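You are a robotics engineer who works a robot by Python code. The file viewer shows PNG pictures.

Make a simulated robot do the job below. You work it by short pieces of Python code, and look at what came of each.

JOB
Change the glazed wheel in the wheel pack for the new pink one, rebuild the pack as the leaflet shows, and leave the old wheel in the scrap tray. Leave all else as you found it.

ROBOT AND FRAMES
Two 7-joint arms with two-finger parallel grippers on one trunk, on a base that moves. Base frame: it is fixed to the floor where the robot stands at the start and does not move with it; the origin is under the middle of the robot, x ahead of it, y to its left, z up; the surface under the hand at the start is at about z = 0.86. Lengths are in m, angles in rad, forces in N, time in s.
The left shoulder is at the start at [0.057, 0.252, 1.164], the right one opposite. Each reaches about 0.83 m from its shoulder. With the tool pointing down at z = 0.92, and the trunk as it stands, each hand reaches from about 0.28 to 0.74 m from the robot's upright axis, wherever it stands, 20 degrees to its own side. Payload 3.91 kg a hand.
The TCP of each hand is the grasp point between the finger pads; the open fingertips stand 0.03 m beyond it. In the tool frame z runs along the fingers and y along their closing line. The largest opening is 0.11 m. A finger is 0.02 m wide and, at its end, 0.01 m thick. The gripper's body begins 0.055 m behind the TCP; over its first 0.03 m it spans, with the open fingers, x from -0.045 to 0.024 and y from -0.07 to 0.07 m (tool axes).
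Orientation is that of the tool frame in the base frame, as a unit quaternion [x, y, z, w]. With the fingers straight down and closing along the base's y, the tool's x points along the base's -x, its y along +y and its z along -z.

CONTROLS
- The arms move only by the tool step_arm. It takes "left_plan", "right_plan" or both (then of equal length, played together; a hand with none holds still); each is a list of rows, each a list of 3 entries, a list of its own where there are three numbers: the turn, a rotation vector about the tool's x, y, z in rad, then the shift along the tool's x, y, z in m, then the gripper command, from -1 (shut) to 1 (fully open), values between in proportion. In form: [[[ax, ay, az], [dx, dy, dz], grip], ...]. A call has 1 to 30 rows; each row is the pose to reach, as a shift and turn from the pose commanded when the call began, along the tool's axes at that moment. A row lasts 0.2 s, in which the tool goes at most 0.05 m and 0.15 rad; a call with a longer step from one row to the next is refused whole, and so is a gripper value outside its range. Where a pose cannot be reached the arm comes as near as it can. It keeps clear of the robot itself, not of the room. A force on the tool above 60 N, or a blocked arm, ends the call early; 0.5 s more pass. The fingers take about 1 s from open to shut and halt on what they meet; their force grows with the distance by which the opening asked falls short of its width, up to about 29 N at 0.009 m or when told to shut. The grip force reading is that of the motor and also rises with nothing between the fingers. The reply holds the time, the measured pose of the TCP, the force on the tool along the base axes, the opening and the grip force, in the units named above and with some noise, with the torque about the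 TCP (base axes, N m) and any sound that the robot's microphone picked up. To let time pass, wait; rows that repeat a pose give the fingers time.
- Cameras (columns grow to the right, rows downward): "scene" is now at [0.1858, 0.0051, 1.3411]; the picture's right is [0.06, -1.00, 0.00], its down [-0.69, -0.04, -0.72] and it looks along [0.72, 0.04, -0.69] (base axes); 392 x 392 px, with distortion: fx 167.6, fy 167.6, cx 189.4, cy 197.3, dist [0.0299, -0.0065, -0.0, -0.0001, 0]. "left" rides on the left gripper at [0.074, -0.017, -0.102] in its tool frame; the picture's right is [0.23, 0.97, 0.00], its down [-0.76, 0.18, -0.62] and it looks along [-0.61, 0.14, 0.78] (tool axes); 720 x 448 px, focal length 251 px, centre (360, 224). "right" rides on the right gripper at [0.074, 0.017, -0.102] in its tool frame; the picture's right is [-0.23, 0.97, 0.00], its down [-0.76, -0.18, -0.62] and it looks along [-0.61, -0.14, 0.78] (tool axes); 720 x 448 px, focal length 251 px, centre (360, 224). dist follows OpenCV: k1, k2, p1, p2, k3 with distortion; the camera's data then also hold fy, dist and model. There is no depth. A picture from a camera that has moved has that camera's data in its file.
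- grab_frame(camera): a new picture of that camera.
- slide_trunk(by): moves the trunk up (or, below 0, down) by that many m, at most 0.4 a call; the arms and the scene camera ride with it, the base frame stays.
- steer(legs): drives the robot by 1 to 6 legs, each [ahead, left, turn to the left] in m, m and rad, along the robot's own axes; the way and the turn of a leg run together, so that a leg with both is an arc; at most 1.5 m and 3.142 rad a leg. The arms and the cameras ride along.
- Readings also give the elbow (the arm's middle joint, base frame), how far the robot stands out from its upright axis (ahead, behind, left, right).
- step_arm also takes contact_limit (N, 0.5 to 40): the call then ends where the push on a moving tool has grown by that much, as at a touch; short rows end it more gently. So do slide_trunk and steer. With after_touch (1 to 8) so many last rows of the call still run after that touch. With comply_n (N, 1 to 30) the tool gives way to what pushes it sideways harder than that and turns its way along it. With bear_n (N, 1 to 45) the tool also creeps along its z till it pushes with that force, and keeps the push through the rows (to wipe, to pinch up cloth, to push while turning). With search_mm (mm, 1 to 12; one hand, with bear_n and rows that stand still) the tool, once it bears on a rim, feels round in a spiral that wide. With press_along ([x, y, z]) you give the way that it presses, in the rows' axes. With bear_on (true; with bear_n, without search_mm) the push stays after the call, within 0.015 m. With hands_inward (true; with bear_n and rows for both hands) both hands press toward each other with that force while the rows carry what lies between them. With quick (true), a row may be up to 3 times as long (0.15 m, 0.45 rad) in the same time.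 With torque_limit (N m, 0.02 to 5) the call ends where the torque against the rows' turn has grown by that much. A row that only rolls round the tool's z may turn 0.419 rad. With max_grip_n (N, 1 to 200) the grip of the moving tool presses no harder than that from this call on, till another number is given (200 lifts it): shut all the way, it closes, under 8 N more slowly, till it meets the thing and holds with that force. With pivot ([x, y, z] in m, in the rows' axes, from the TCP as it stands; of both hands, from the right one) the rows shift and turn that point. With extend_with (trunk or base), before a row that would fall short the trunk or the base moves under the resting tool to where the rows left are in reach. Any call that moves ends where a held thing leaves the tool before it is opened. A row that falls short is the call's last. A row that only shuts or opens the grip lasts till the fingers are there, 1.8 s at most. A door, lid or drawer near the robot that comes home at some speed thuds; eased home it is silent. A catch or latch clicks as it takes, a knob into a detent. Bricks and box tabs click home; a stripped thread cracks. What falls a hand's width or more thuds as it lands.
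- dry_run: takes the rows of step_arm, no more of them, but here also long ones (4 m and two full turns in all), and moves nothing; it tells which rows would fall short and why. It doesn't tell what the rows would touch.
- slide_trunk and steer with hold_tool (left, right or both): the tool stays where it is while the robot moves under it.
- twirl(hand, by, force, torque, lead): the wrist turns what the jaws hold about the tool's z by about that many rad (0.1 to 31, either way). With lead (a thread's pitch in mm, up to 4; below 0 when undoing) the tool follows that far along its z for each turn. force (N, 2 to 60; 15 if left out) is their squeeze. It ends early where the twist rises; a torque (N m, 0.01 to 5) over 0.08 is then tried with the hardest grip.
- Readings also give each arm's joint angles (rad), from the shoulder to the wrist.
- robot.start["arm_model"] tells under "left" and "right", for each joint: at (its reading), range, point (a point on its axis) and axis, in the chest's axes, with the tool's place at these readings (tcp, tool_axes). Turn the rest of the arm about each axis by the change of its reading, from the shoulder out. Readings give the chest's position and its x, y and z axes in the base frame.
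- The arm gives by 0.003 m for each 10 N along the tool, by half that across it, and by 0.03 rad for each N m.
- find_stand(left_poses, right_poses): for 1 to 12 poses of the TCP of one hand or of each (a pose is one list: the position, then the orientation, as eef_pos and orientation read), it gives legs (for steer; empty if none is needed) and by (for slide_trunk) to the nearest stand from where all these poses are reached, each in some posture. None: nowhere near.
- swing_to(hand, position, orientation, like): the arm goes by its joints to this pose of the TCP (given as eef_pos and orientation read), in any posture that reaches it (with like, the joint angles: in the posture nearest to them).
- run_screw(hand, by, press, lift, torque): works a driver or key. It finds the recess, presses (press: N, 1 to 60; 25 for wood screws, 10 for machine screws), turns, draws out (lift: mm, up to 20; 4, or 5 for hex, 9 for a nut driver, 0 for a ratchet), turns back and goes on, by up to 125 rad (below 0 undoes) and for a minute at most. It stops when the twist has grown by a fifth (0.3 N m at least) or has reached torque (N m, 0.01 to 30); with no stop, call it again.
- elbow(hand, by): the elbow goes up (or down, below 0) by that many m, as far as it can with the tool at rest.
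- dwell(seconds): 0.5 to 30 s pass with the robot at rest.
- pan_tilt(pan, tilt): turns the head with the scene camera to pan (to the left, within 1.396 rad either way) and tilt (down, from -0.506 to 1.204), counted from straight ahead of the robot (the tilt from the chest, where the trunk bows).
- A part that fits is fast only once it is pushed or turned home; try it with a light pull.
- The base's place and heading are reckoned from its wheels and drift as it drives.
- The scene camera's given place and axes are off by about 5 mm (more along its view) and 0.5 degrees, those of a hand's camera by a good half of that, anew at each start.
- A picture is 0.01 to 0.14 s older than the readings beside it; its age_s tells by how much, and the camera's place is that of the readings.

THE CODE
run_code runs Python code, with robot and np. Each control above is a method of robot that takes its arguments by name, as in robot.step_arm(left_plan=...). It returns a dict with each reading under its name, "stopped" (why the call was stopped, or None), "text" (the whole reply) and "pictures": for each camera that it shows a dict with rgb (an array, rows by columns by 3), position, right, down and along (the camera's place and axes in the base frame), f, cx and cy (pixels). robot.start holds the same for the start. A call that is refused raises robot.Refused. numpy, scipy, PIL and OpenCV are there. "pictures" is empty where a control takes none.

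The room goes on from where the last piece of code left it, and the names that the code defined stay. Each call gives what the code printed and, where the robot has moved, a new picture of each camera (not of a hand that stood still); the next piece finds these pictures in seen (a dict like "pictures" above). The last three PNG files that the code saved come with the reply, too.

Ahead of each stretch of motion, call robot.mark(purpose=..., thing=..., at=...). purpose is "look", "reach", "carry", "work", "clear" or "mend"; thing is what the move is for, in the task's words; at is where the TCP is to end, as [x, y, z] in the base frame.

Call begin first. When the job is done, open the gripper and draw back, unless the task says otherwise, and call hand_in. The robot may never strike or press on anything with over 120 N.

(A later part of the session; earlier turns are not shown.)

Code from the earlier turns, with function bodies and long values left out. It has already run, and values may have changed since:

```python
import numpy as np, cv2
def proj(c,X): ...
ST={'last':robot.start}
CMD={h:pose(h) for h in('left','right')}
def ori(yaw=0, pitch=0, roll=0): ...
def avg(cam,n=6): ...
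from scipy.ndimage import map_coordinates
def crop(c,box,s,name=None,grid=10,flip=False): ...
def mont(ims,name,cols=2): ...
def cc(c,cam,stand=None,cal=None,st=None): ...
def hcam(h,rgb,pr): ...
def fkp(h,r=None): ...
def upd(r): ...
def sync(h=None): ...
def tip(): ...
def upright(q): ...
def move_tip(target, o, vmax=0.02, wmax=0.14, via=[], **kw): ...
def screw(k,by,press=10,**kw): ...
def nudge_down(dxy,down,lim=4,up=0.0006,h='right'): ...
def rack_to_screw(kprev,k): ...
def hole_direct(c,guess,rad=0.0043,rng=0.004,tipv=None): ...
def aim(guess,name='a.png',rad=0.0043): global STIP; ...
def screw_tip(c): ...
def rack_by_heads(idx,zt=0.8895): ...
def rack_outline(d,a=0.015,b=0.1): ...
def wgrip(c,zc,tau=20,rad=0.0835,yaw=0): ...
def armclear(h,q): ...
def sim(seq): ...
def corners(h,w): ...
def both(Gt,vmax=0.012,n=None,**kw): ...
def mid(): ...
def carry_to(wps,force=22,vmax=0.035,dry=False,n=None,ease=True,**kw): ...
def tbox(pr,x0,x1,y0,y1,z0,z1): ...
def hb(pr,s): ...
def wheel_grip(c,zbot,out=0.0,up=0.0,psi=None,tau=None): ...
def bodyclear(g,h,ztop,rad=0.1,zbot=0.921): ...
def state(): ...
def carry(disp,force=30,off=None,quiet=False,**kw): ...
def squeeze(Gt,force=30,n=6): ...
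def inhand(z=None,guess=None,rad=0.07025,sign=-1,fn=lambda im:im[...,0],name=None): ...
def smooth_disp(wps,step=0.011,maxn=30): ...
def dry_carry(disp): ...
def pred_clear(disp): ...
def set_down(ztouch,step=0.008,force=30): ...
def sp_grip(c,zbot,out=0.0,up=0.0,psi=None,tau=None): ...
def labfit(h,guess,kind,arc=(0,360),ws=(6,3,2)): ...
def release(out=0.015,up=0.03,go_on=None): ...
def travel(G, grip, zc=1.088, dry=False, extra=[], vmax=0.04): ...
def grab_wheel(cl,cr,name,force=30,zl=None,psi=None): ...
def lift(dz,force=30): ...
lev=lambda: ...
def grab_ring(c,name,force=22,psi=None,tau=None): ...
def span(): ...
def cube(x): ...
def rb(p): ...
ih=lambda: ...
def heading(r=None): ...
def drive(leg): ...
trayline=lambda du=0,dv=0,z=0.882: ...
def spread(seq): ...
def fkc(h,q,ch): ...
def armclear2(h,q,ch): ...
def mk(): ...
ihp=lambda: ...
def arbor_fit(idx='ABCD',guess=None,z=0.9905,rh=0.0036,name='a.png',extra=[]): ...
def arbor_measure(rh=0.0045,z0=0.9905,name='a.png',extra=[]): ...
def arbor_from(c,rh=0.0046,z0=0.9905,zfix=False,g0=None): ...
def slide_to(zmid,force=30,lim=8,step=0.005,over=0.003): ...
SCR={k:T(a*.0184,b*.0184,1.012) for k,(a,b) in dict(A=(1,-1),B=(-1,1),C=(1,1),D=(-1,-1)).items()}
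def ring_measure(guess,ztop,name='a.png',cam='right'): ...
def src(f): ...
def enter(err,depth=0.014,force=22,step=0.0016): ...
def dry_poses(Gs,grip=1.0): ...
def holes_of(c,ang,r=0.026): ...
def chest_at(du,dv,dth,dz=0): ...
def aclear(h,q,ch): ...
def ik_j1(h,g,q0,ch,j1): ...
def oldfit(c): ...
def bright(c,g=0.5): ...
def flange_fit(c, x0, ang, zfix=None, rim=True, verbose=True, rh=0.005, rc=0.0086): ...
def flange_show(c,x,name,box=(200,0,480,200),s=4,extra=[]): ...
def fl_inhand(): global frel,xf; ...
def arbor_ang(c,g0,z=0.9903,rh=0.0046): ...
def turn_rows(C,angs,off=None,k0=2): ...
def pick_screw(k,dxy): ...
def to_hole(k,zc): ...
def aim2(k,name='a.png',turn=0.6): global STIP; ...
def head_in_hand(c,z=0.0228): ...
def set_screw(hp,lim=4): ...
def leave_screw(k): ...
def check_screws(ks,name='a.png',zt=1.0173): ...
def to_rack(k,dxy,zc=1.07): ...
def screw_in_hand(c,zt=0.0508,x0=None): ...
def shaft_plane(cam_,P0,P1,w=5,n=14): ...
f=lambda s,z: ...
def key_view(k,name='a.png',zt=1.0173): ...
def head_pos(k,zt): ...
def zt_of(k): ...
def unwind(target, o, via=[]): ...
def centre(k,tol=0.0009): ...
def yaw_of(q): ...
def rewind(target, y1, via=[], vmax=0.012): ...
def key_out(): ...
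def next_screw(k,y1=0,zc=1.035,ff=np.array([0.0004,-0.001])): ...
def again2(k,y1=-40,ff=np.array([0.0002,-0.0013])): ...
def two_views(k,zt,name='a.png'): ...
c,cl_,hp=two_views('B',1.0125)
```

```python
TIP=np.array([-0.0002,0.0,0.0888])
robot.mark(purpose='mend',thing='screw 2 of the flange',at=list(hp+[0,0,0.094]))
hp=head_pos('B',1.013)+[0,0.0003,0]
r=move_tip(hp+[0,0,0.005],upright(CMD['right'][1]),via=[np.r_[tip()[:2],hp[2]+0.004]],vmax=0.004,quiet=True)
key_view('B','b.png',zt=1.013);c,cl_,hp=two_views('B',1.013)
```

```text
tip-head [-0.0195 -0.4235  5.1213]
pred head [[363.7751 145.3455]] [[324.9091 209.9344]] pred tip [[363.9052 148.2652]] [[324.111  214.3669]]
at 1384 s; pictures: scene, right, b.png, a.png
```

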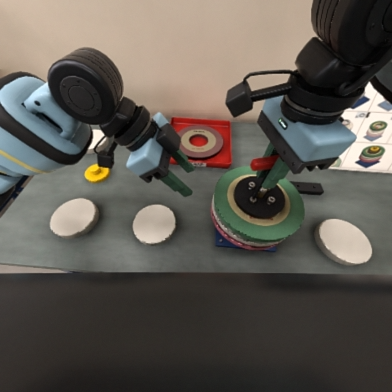

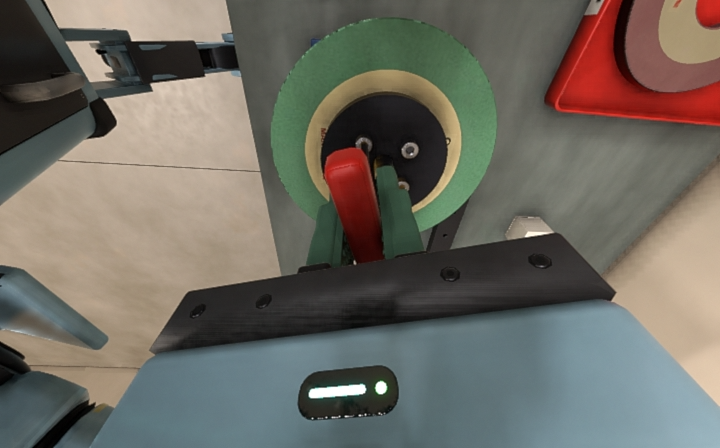

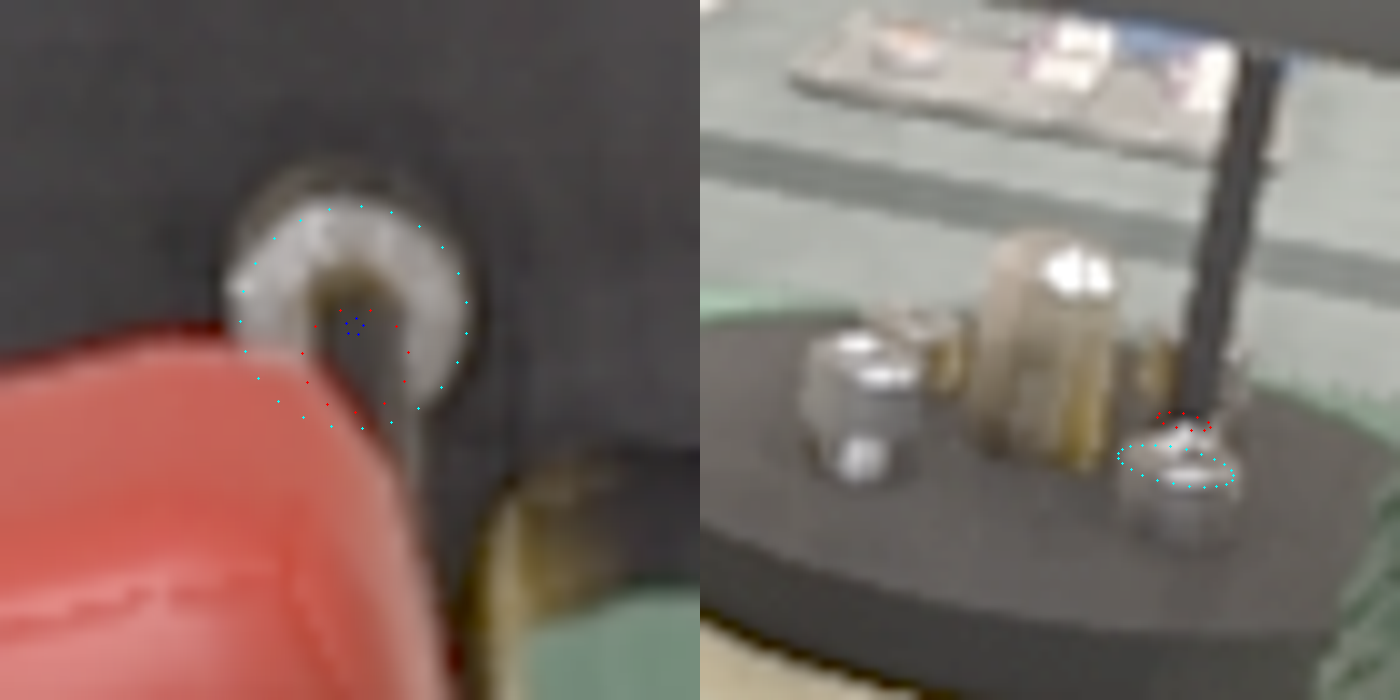

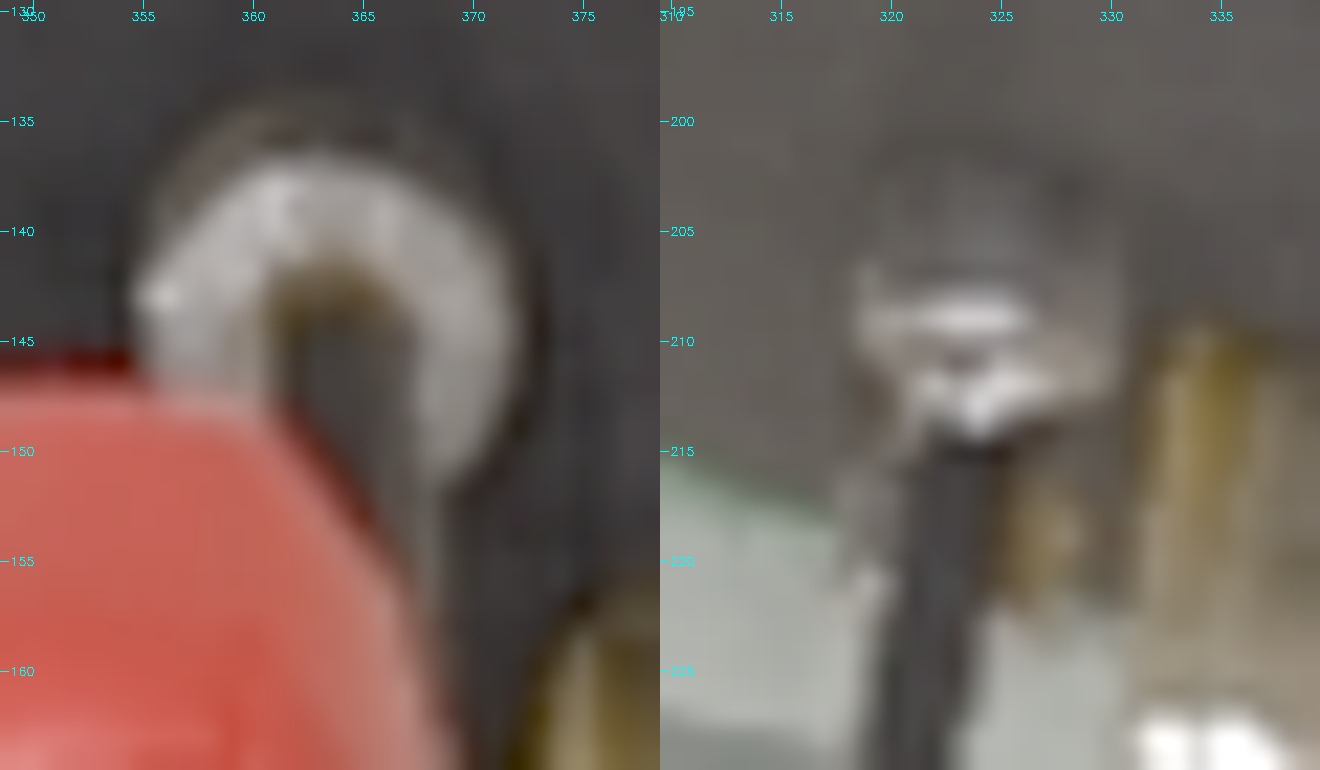

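```python
robot.mark(purpose='work',thing='screw 2 of the flange',at=list(hp+[0,0,0.085]))
r=screw('B',15);print(r['right_torque'])
key_view('B','b.png',zt=1.012)
```

```text
{'stopped': 'the grip bears no more twist', 't': 1399.8, 'turned': 1.309} 2.189 [0.5, 0.1, 0.6] 0.0155
B turned 22.219 tip [-0.001   0.0022 -0.0035]
[-0.01, 0.01, 0.02]
tip-head [-1.2887  0.9173 -2.7758]
at 1400 s; pictures: scene, right, b.png
```

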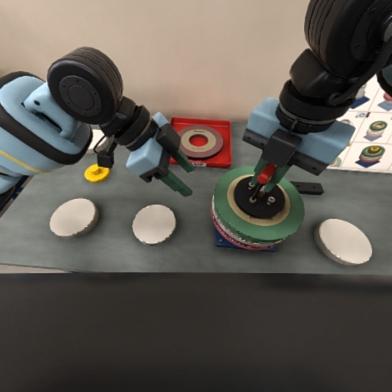

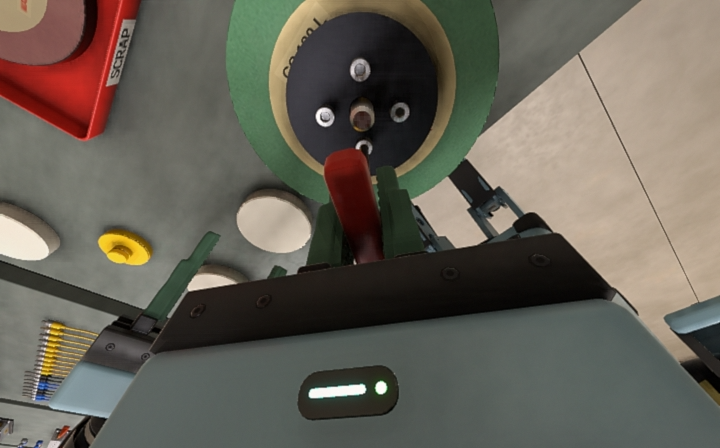

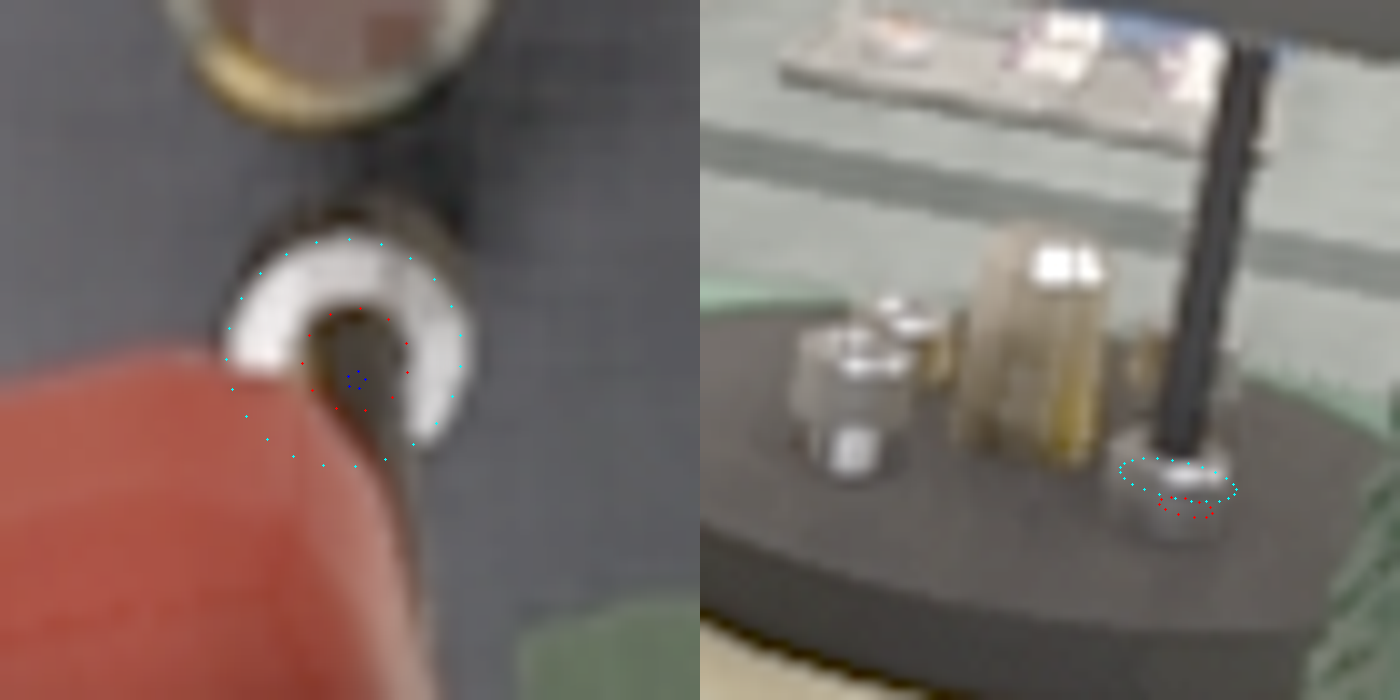

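```python
key_out();e=next_screw('C',y1=-80,zc=1.033,ff=np.array([0.0004,-0.0016]));key_view('C','b.png');c,cl_,hp=two_views('C',1.0173)
```

```text
out None [-0.5, 0.7, -0.5] 0.0155
rewound 147 12 None [2.22, 0.67, -1.412, 2.023, -1.269, 1.758, -0.469] [0.9, 0.2, 0.1]
tip over C [ 0.2 -0.7  5. ]
tip-head [ 0.1985 -0.7494  4.9699]
pred head [[363.5392 145.0005]] [[356.1698 219.8067]] pred tip [[363.9052 148.2652]] [[355.7123 224.1877]]
at 1404 s; pictures: scene, right, b.png, a.png
```

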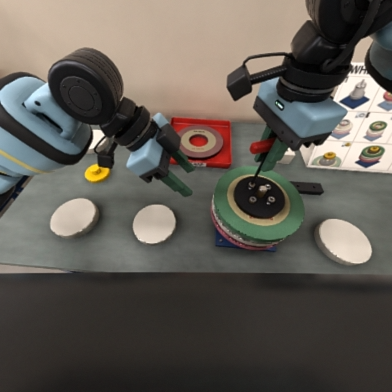

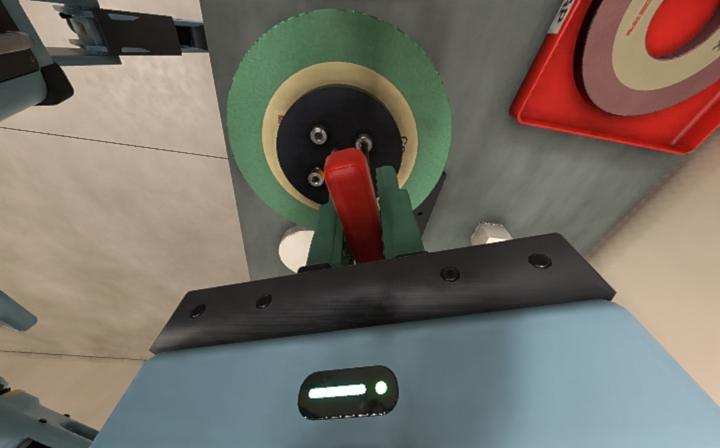

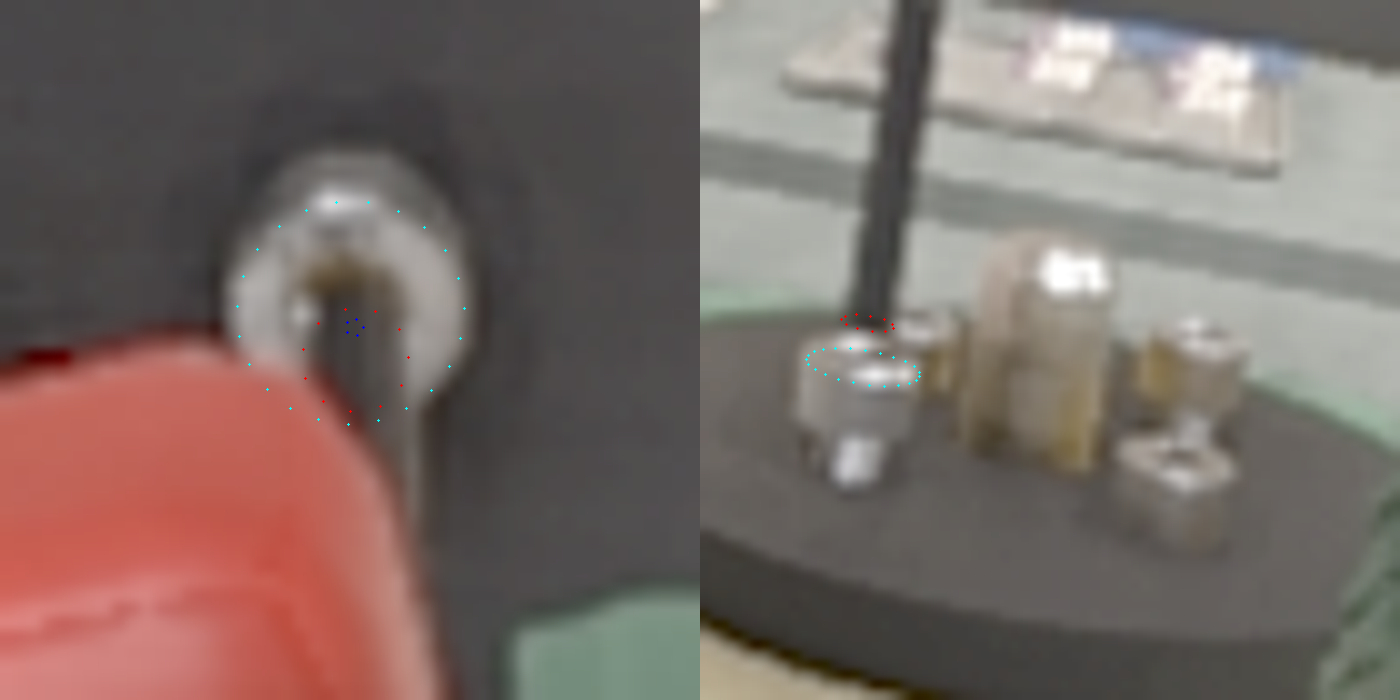

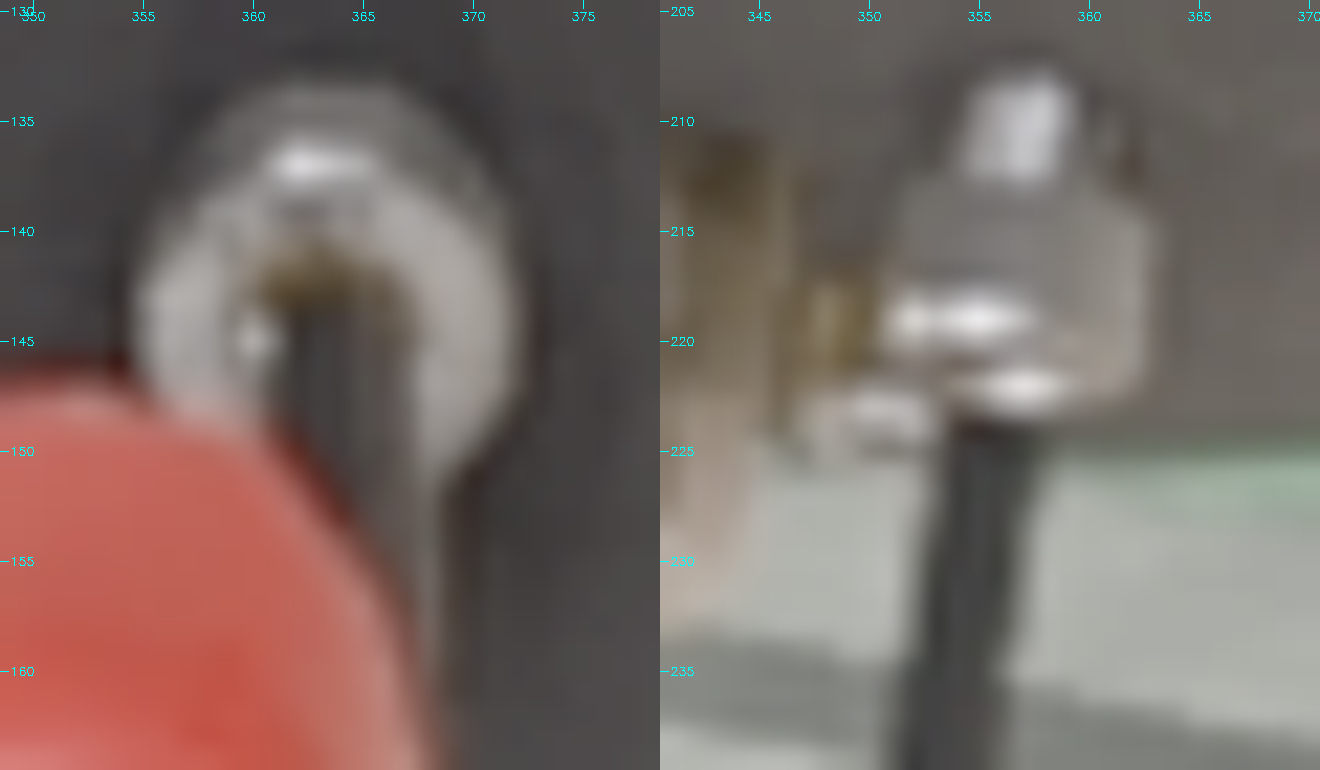

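```python
TIP=np.array([0.0001,0.0,0.0896])
r=screw('C',40)
if not r['stopped']:
    e=again2('C',y1=-80,ff=np.array([0.0004,-0.0012]))
key_view('C','b.png',zt=zt_of('C'));c,cl_,hp=two_views('C',zt_of('C'))
```

```text
{'stopped': None, 't': 1463.9, 'turned': 7.61} 2.133 [-0.5, 0.2, -0.6] 0.0155
C turned 7.61 tip [-0.0005  0.0017  0.0065]
rewound 152 9 None [2.197, 0.667, -1.4, 2.021, -1.276, 1.766, -0.464] [-0.5, -0.2, -0.2]
tip over C [-1.2  0.   4.1]
tip-head [-1.2383  0.0133  4.0344]
pred head [[365.334  145.4865]] [[356.4454 218.1358]] pred tip [[363.8103 147.5176]] [[354.8246 221.4362]]
at 1466 s; pictures: scene, b.png, a.png
```

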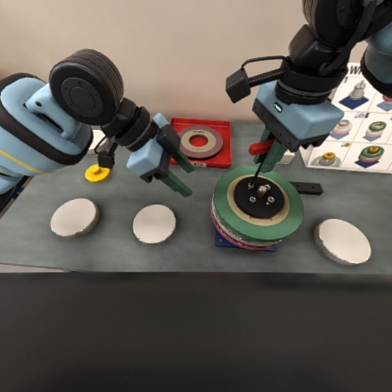

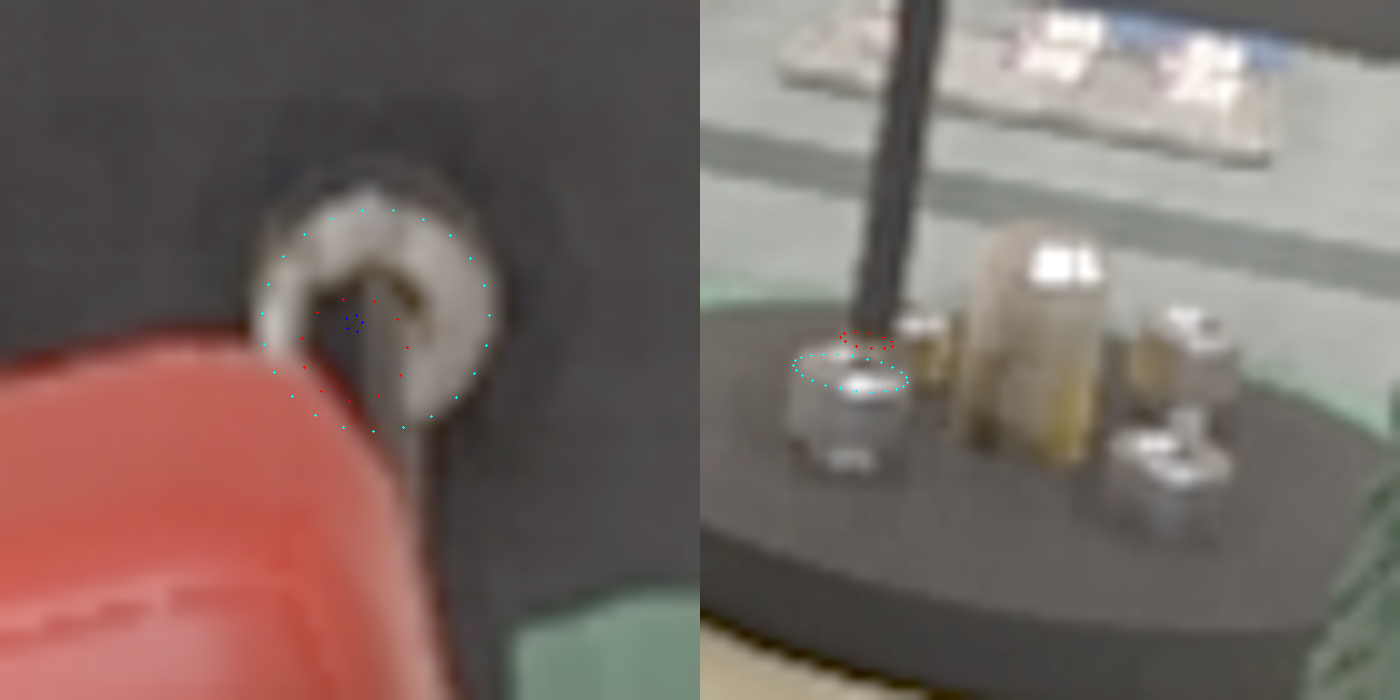

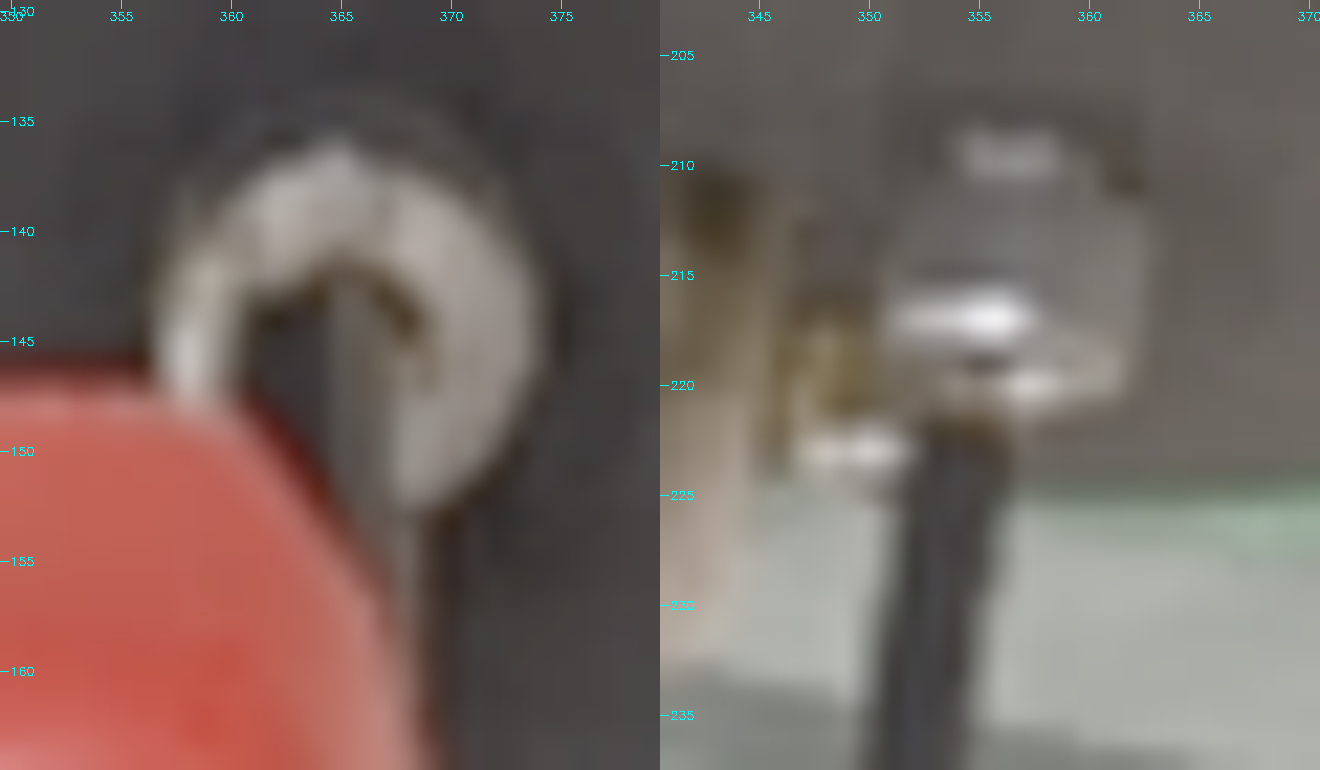

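```python
def again2(k,y1=-80,ff=np.array([0.0012,-0.0013])):
    r=rewind(np.r_[SCR[k][:2]+ff,zt_of(k)+0.0052],y1);return centre(k,0.0009)
e=centre('C',0.0008)
r=screw('C',30)
if not r['stopped']: e=again2('C')
key_view('C','b.png',zt=zt_of('C'));c,cl_,hp=two_views('C',zt_of('C'))
```

```text
tip over C [-1.2  0.   4.1]
 -> [ 0.3 -0.2  4.8]
{'stopped': 'the bit has found no recess', 't': 1529.8, 'turned': 0.0} 0.403 [-0.2, 0.0, -0.3] 0.0155
C turned 7.61 tip [-0.001   0.0009  0.0037]
tip-head [-1.2535  2.182  -0.1622]
pred head [[366.9626 148.0386]] [[354.9501 218.2946]] pred tip [[363.8103 147.5176]] [[353.7979 217.4211]]
at 1530 s; pictures: scene, right, b.png, a.png
```

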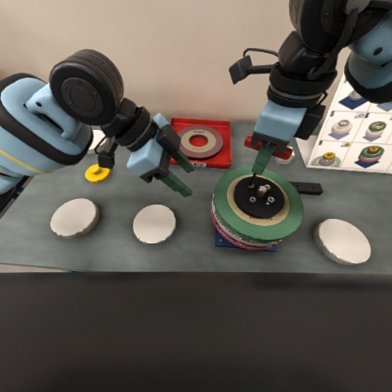

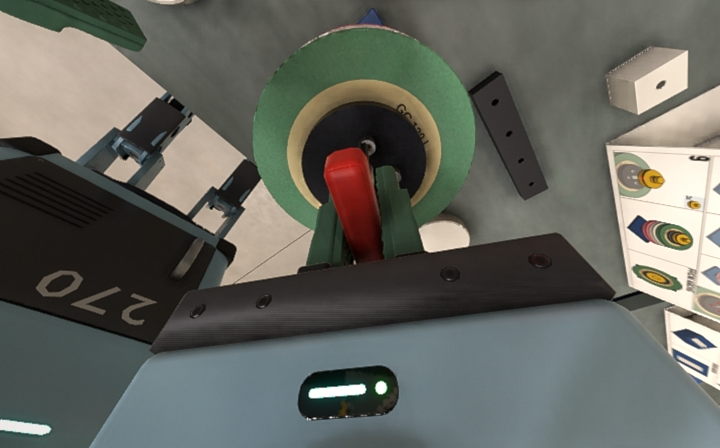

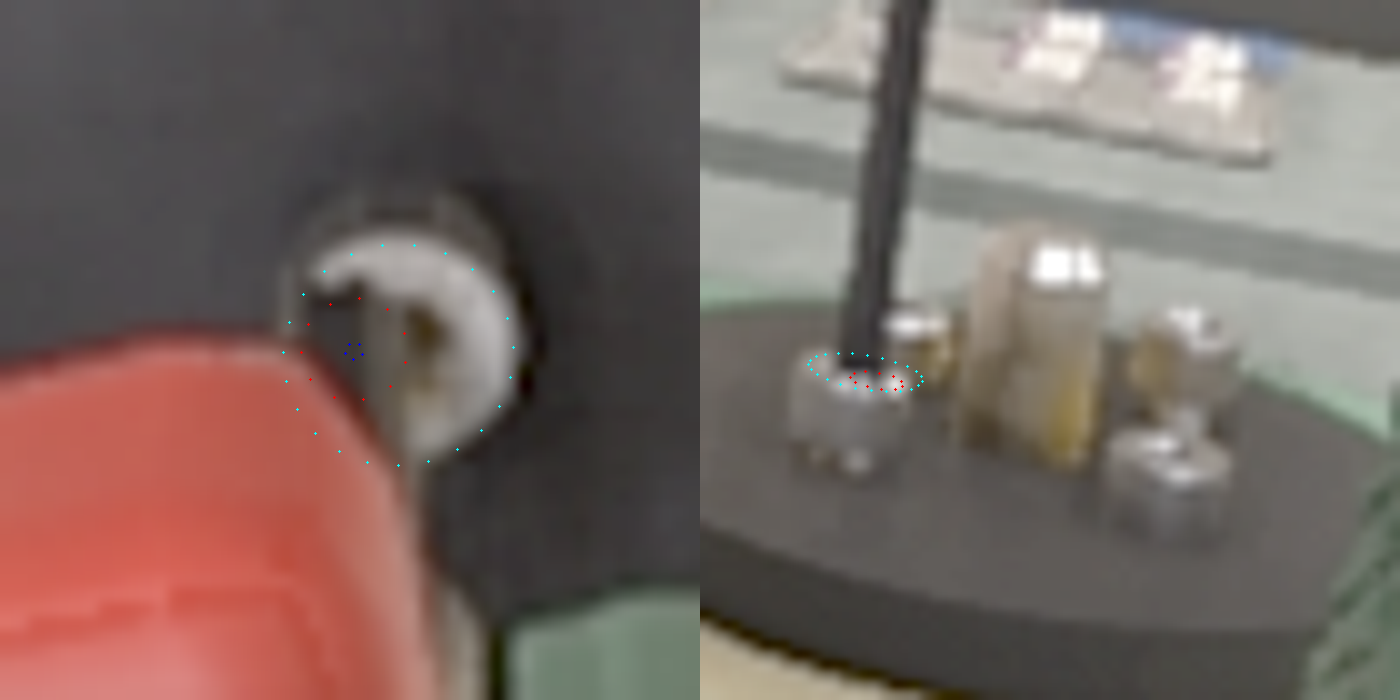

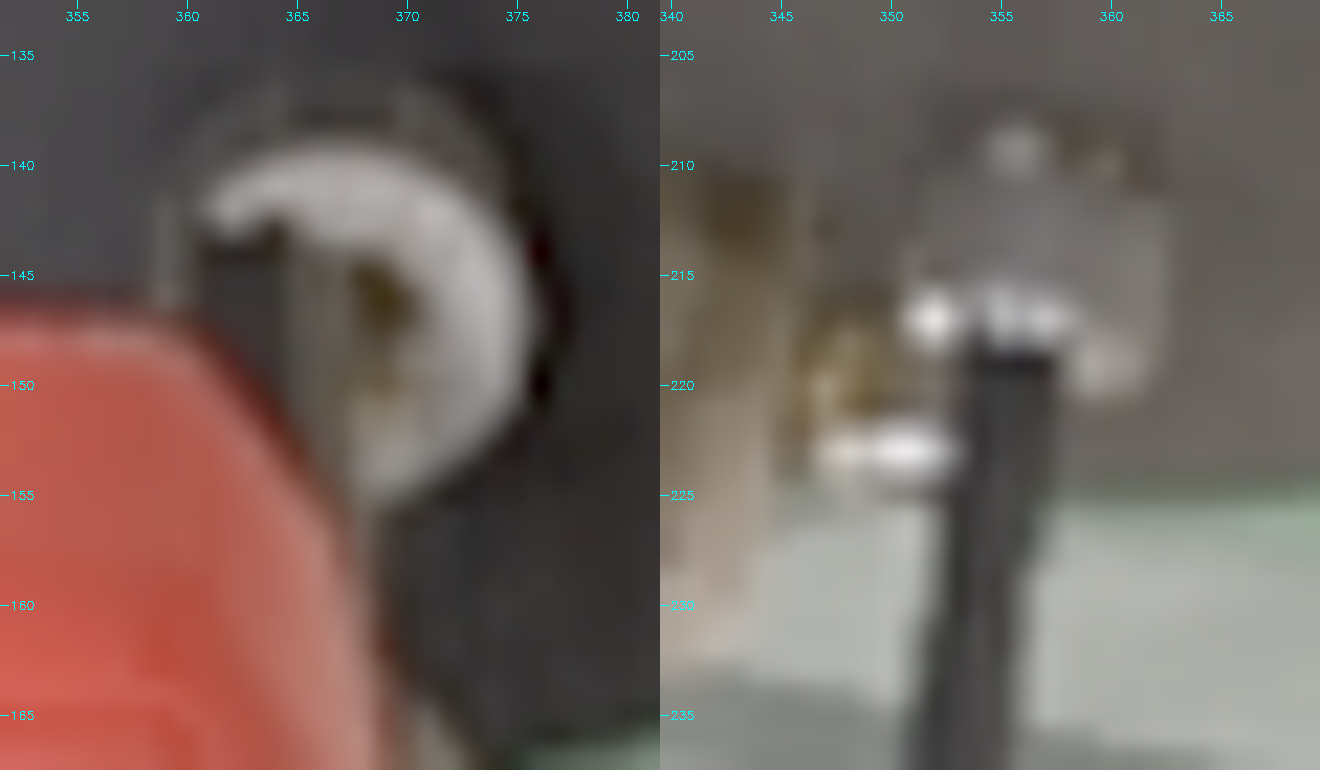

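```python
robot.mark(purpose='mend',thing='screw 3 of the flange',at=list(np.r_[SCR['C'][:2],1.113]))
r=rewind(np.r_[SCR['C'][:2]+[0.0012,-0.0013],1.0155+0.0095],-100,via=[np.r_[tip()[:2],1.021]],vmax=0.006)
def top_view(c,C,half=0.008,n=400):
    xs=np.linspace(-half,half,n);X=C+xs[None,:,None]*np.array([1,0,0])+xs[::-1][:,None,None]*np.array([0,1,0]);q_=proj(c,X.reshape(-1,3))
    return np.stack([map_coordinates(c['rgb'][...,j].astype(float),q_.T[::-1],order=3,mode='nearest') for j in range(3)],1).reshape(n,n,3).clip(0,255).astype(np.uint8)
def hexpts(C,ang,r=0.0035,n=8):
    Vx=[C+r*np.array([np.cos(np.radians(ang+60*i)),np.sin(np.radians(ang+60*i)),0]) for i in range(7)];return np.vstack([np.linspace(Vx[i],Vx[i+1],n,endpoint=False) for i in range(6)])
c=cc(hcam('right',avg('right',20)['rgb'],fkp('right')),'right')
ims=[]
for k,zt in(('C',1.0153),('B',1.012),('D',1.0173),('A',1.012)):
    ims.append(top_view(bright(c,0.7),head_pos(k,zt)))
mont(ims,'a.png');print(yaw_of(fkp('right')[1]),(tip()-head_pos('C',1.0153))*1000)
```

```text
rewound 29 3 None [2.213, 0.663, -1.417, 2.016, -1.271, 1.758, -0.12] [0.3, 0.0, -0.3]
-100.24478351829602 [0.6983 0.6129 9.8322]
at 1531 s; pictures: scene, right, a.png
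```

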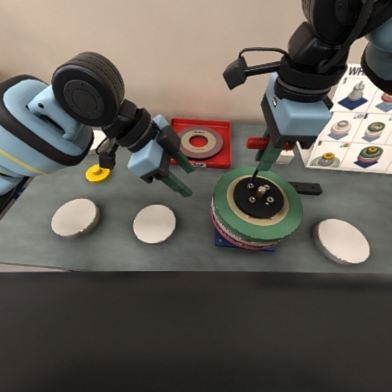

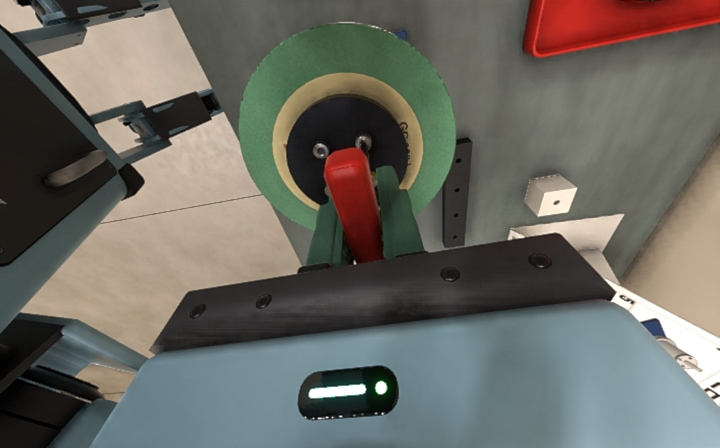

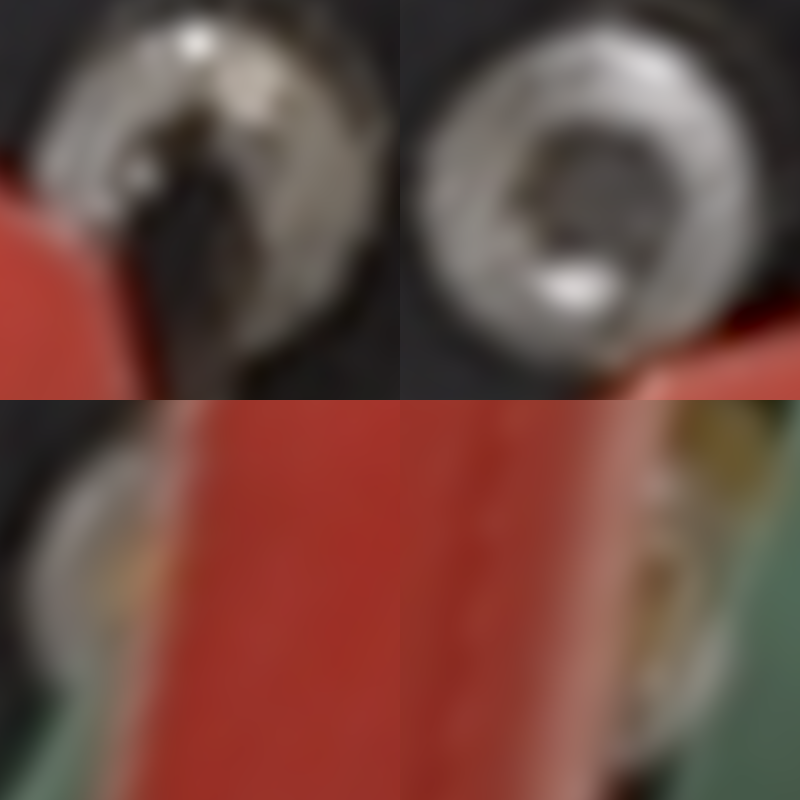

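```python
hp=head_pos('C',1.0155)
r=move_tip(hp+[0,0,0.006],ori(-106),vmax=0.004,quiet=True);e=centre('C',0.0009)
robot.mark(purpose='work',thing='screw 3 of the flange',at=list(hp+[0,0,0.085]))
r=screw('C',30)
print(yaw_of(fkp('right')[1]))
key_view('C','b.png',zt=zt_of('C'))
```

```text
tip over C [-0.1 -0.1  5.3]
{'stopped': 'the twist has grown', 't': 1583.2, 'turned': 10.35} -0.363 [0.4, 0.5, 0.8] 0.0155
C turned 17.96 tip [-0.     -0.0024 -0.0047]
-85.49109199010692
tip-head [-0.0936 -1.68   -5.5622]
at 1583 s; pictures: scene, right, b.png
```

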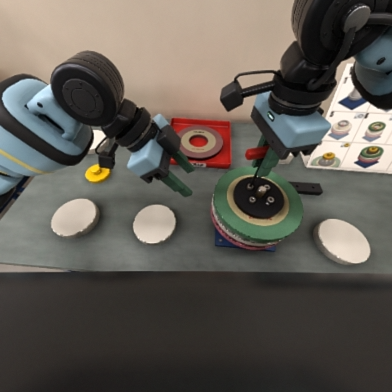

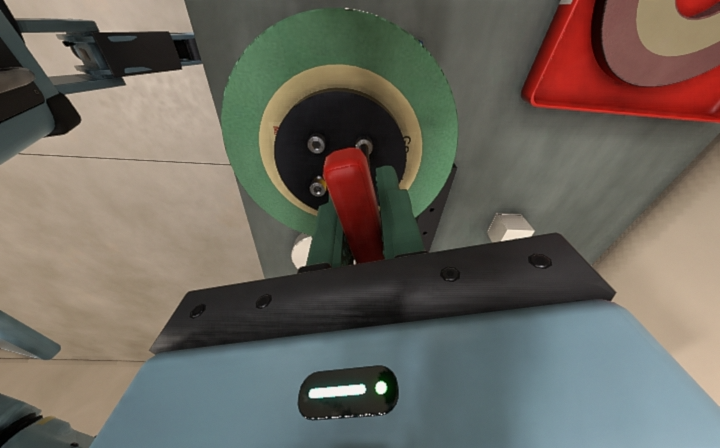

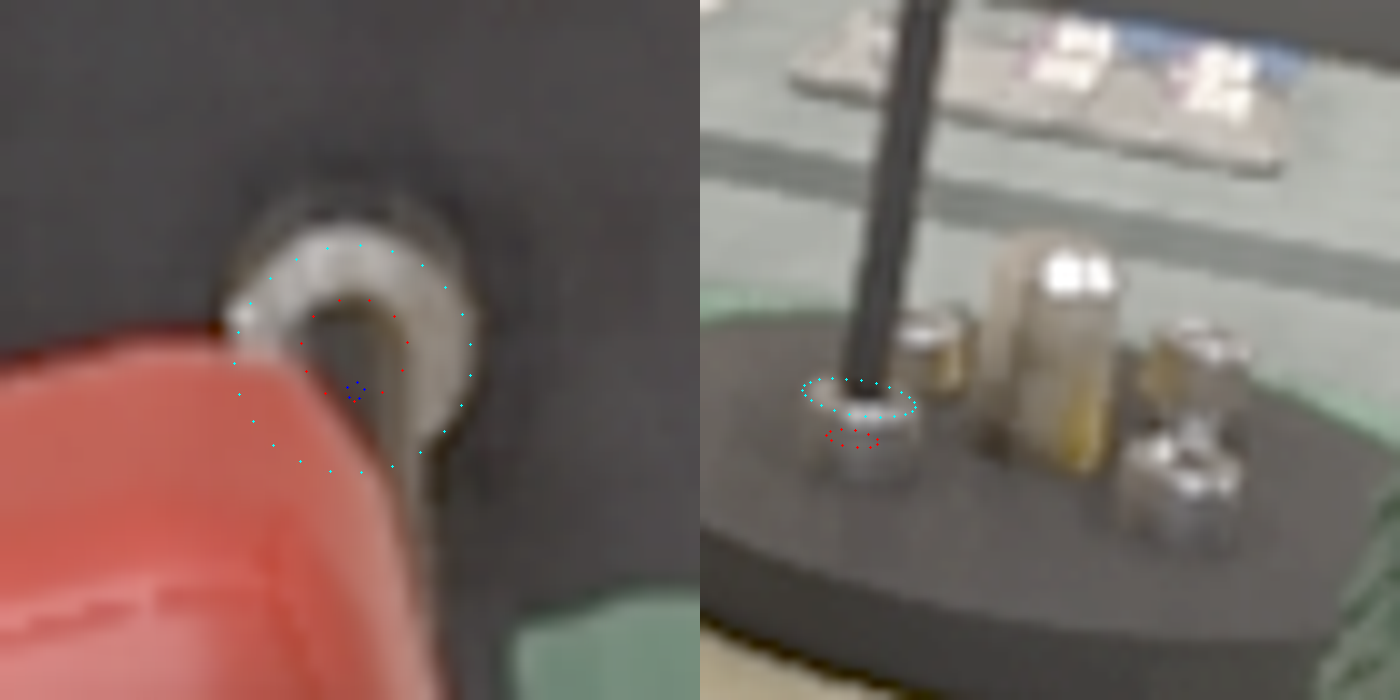

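```python
def final_turn(lim,amax=0.6,step=0.04):
    y0=yaw_of(fkp('right')[1]);rows=[[[0.0,0.0,float(a)],[0.0,0.0,0.0],-1.0] for a in np.arange(step,amax+1e-6,step)]
    r=upd(robot.step_arm(right_plan=rows,torque_limit=lim));sync()
    print(r['stopped'],r.get('heard'),'turned deg',round(y0-yaw_of(fkp('right')[1]),1),'T',r['right_torque'],'F',r['right_force'],'open',r['right_opening'],r['right_finger_force']);return r
print(ST['last']['right_torque'])
r=final_turn(0.8)
```

```text
[0.0, -0.02, -0.03]
None None turned deg 33.4 T [0.15, 0.14, 0.62] F [-1.0, -0.9, 0.4] open 0.0156 29.2
at 1587 s; pictures: scene, right
```

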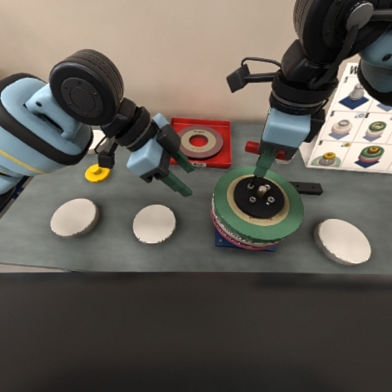

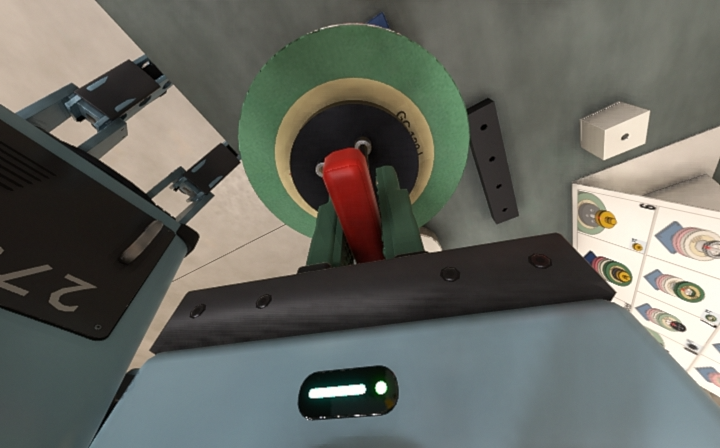

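```python
r=final_turn(0.35,amax=0.45,step=0.03)
```

```text
None None turned deg 25.2 T [0.07, 0.08, 0.81] F [-1.8, -1.2, -0.1] open 0.0166 28.7
at 1592 s; pictures: scene, right
```

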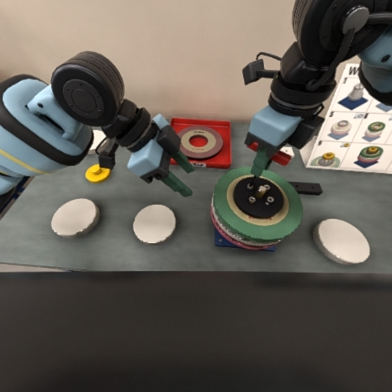

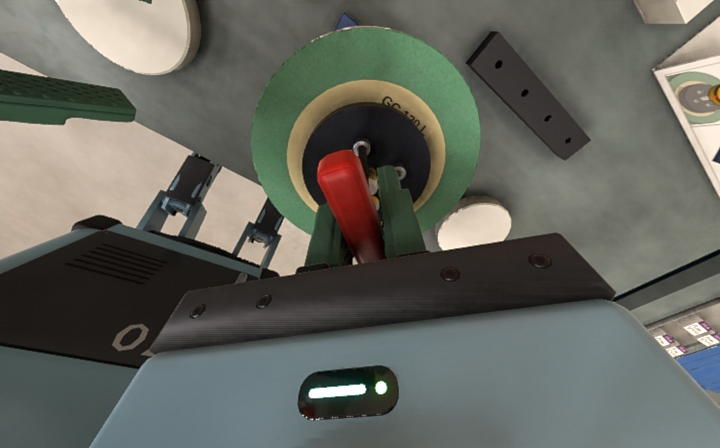

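```python
def ease_back(a=0.2):
    r=upd(robot.step_arm(right_plan=[[[0.0,0.0,-a*s],[0.0,0.0,0.0],-1.0] for s in(0.5,1)]));sync();print('eased',r['right_torque'],r['right_opening'],r['right_force']);return r
r=ease_back(0.2)
if abs(r['right_torque'][2])>0.15: r=ease_back(0.07*np.sign(r['right_torque'][2]))
robot.mark(purpose='clear',thing='screw 3 of the flange',at=list(fkp('right')[0]+[0,0,0.01]))
key_out();e=next_screw('D',y1=-104,zc=1.036,ff=np.array([0.0008,-0.0014]));key_view('D','b.png');c,cl_,hp=two_views('D',1.0173)
```

```text
eased [0.1, 0.04, -0.02] 0.0152 [-0.3, 0.4, 0.8]
out None [-0.4, 0.8, -0.9] 0.0151
rewound 30 9 None [2.211, 0.805, -1.396, 2.194, -1.23, 1.747, -0.014] [-0.5, 0.0, -0.6]
tip over D [0.4 0.2 3.2]
tip-head [0.4439 0.1929 3.1746]
pred head [[363.388  146.4709]] [[321.8599 221.3367]] pred tip [[363.8103 147.5176]] [[321.714  223.7533]]
at 1595 s; pictures: scene, right, b.png, a.png
```

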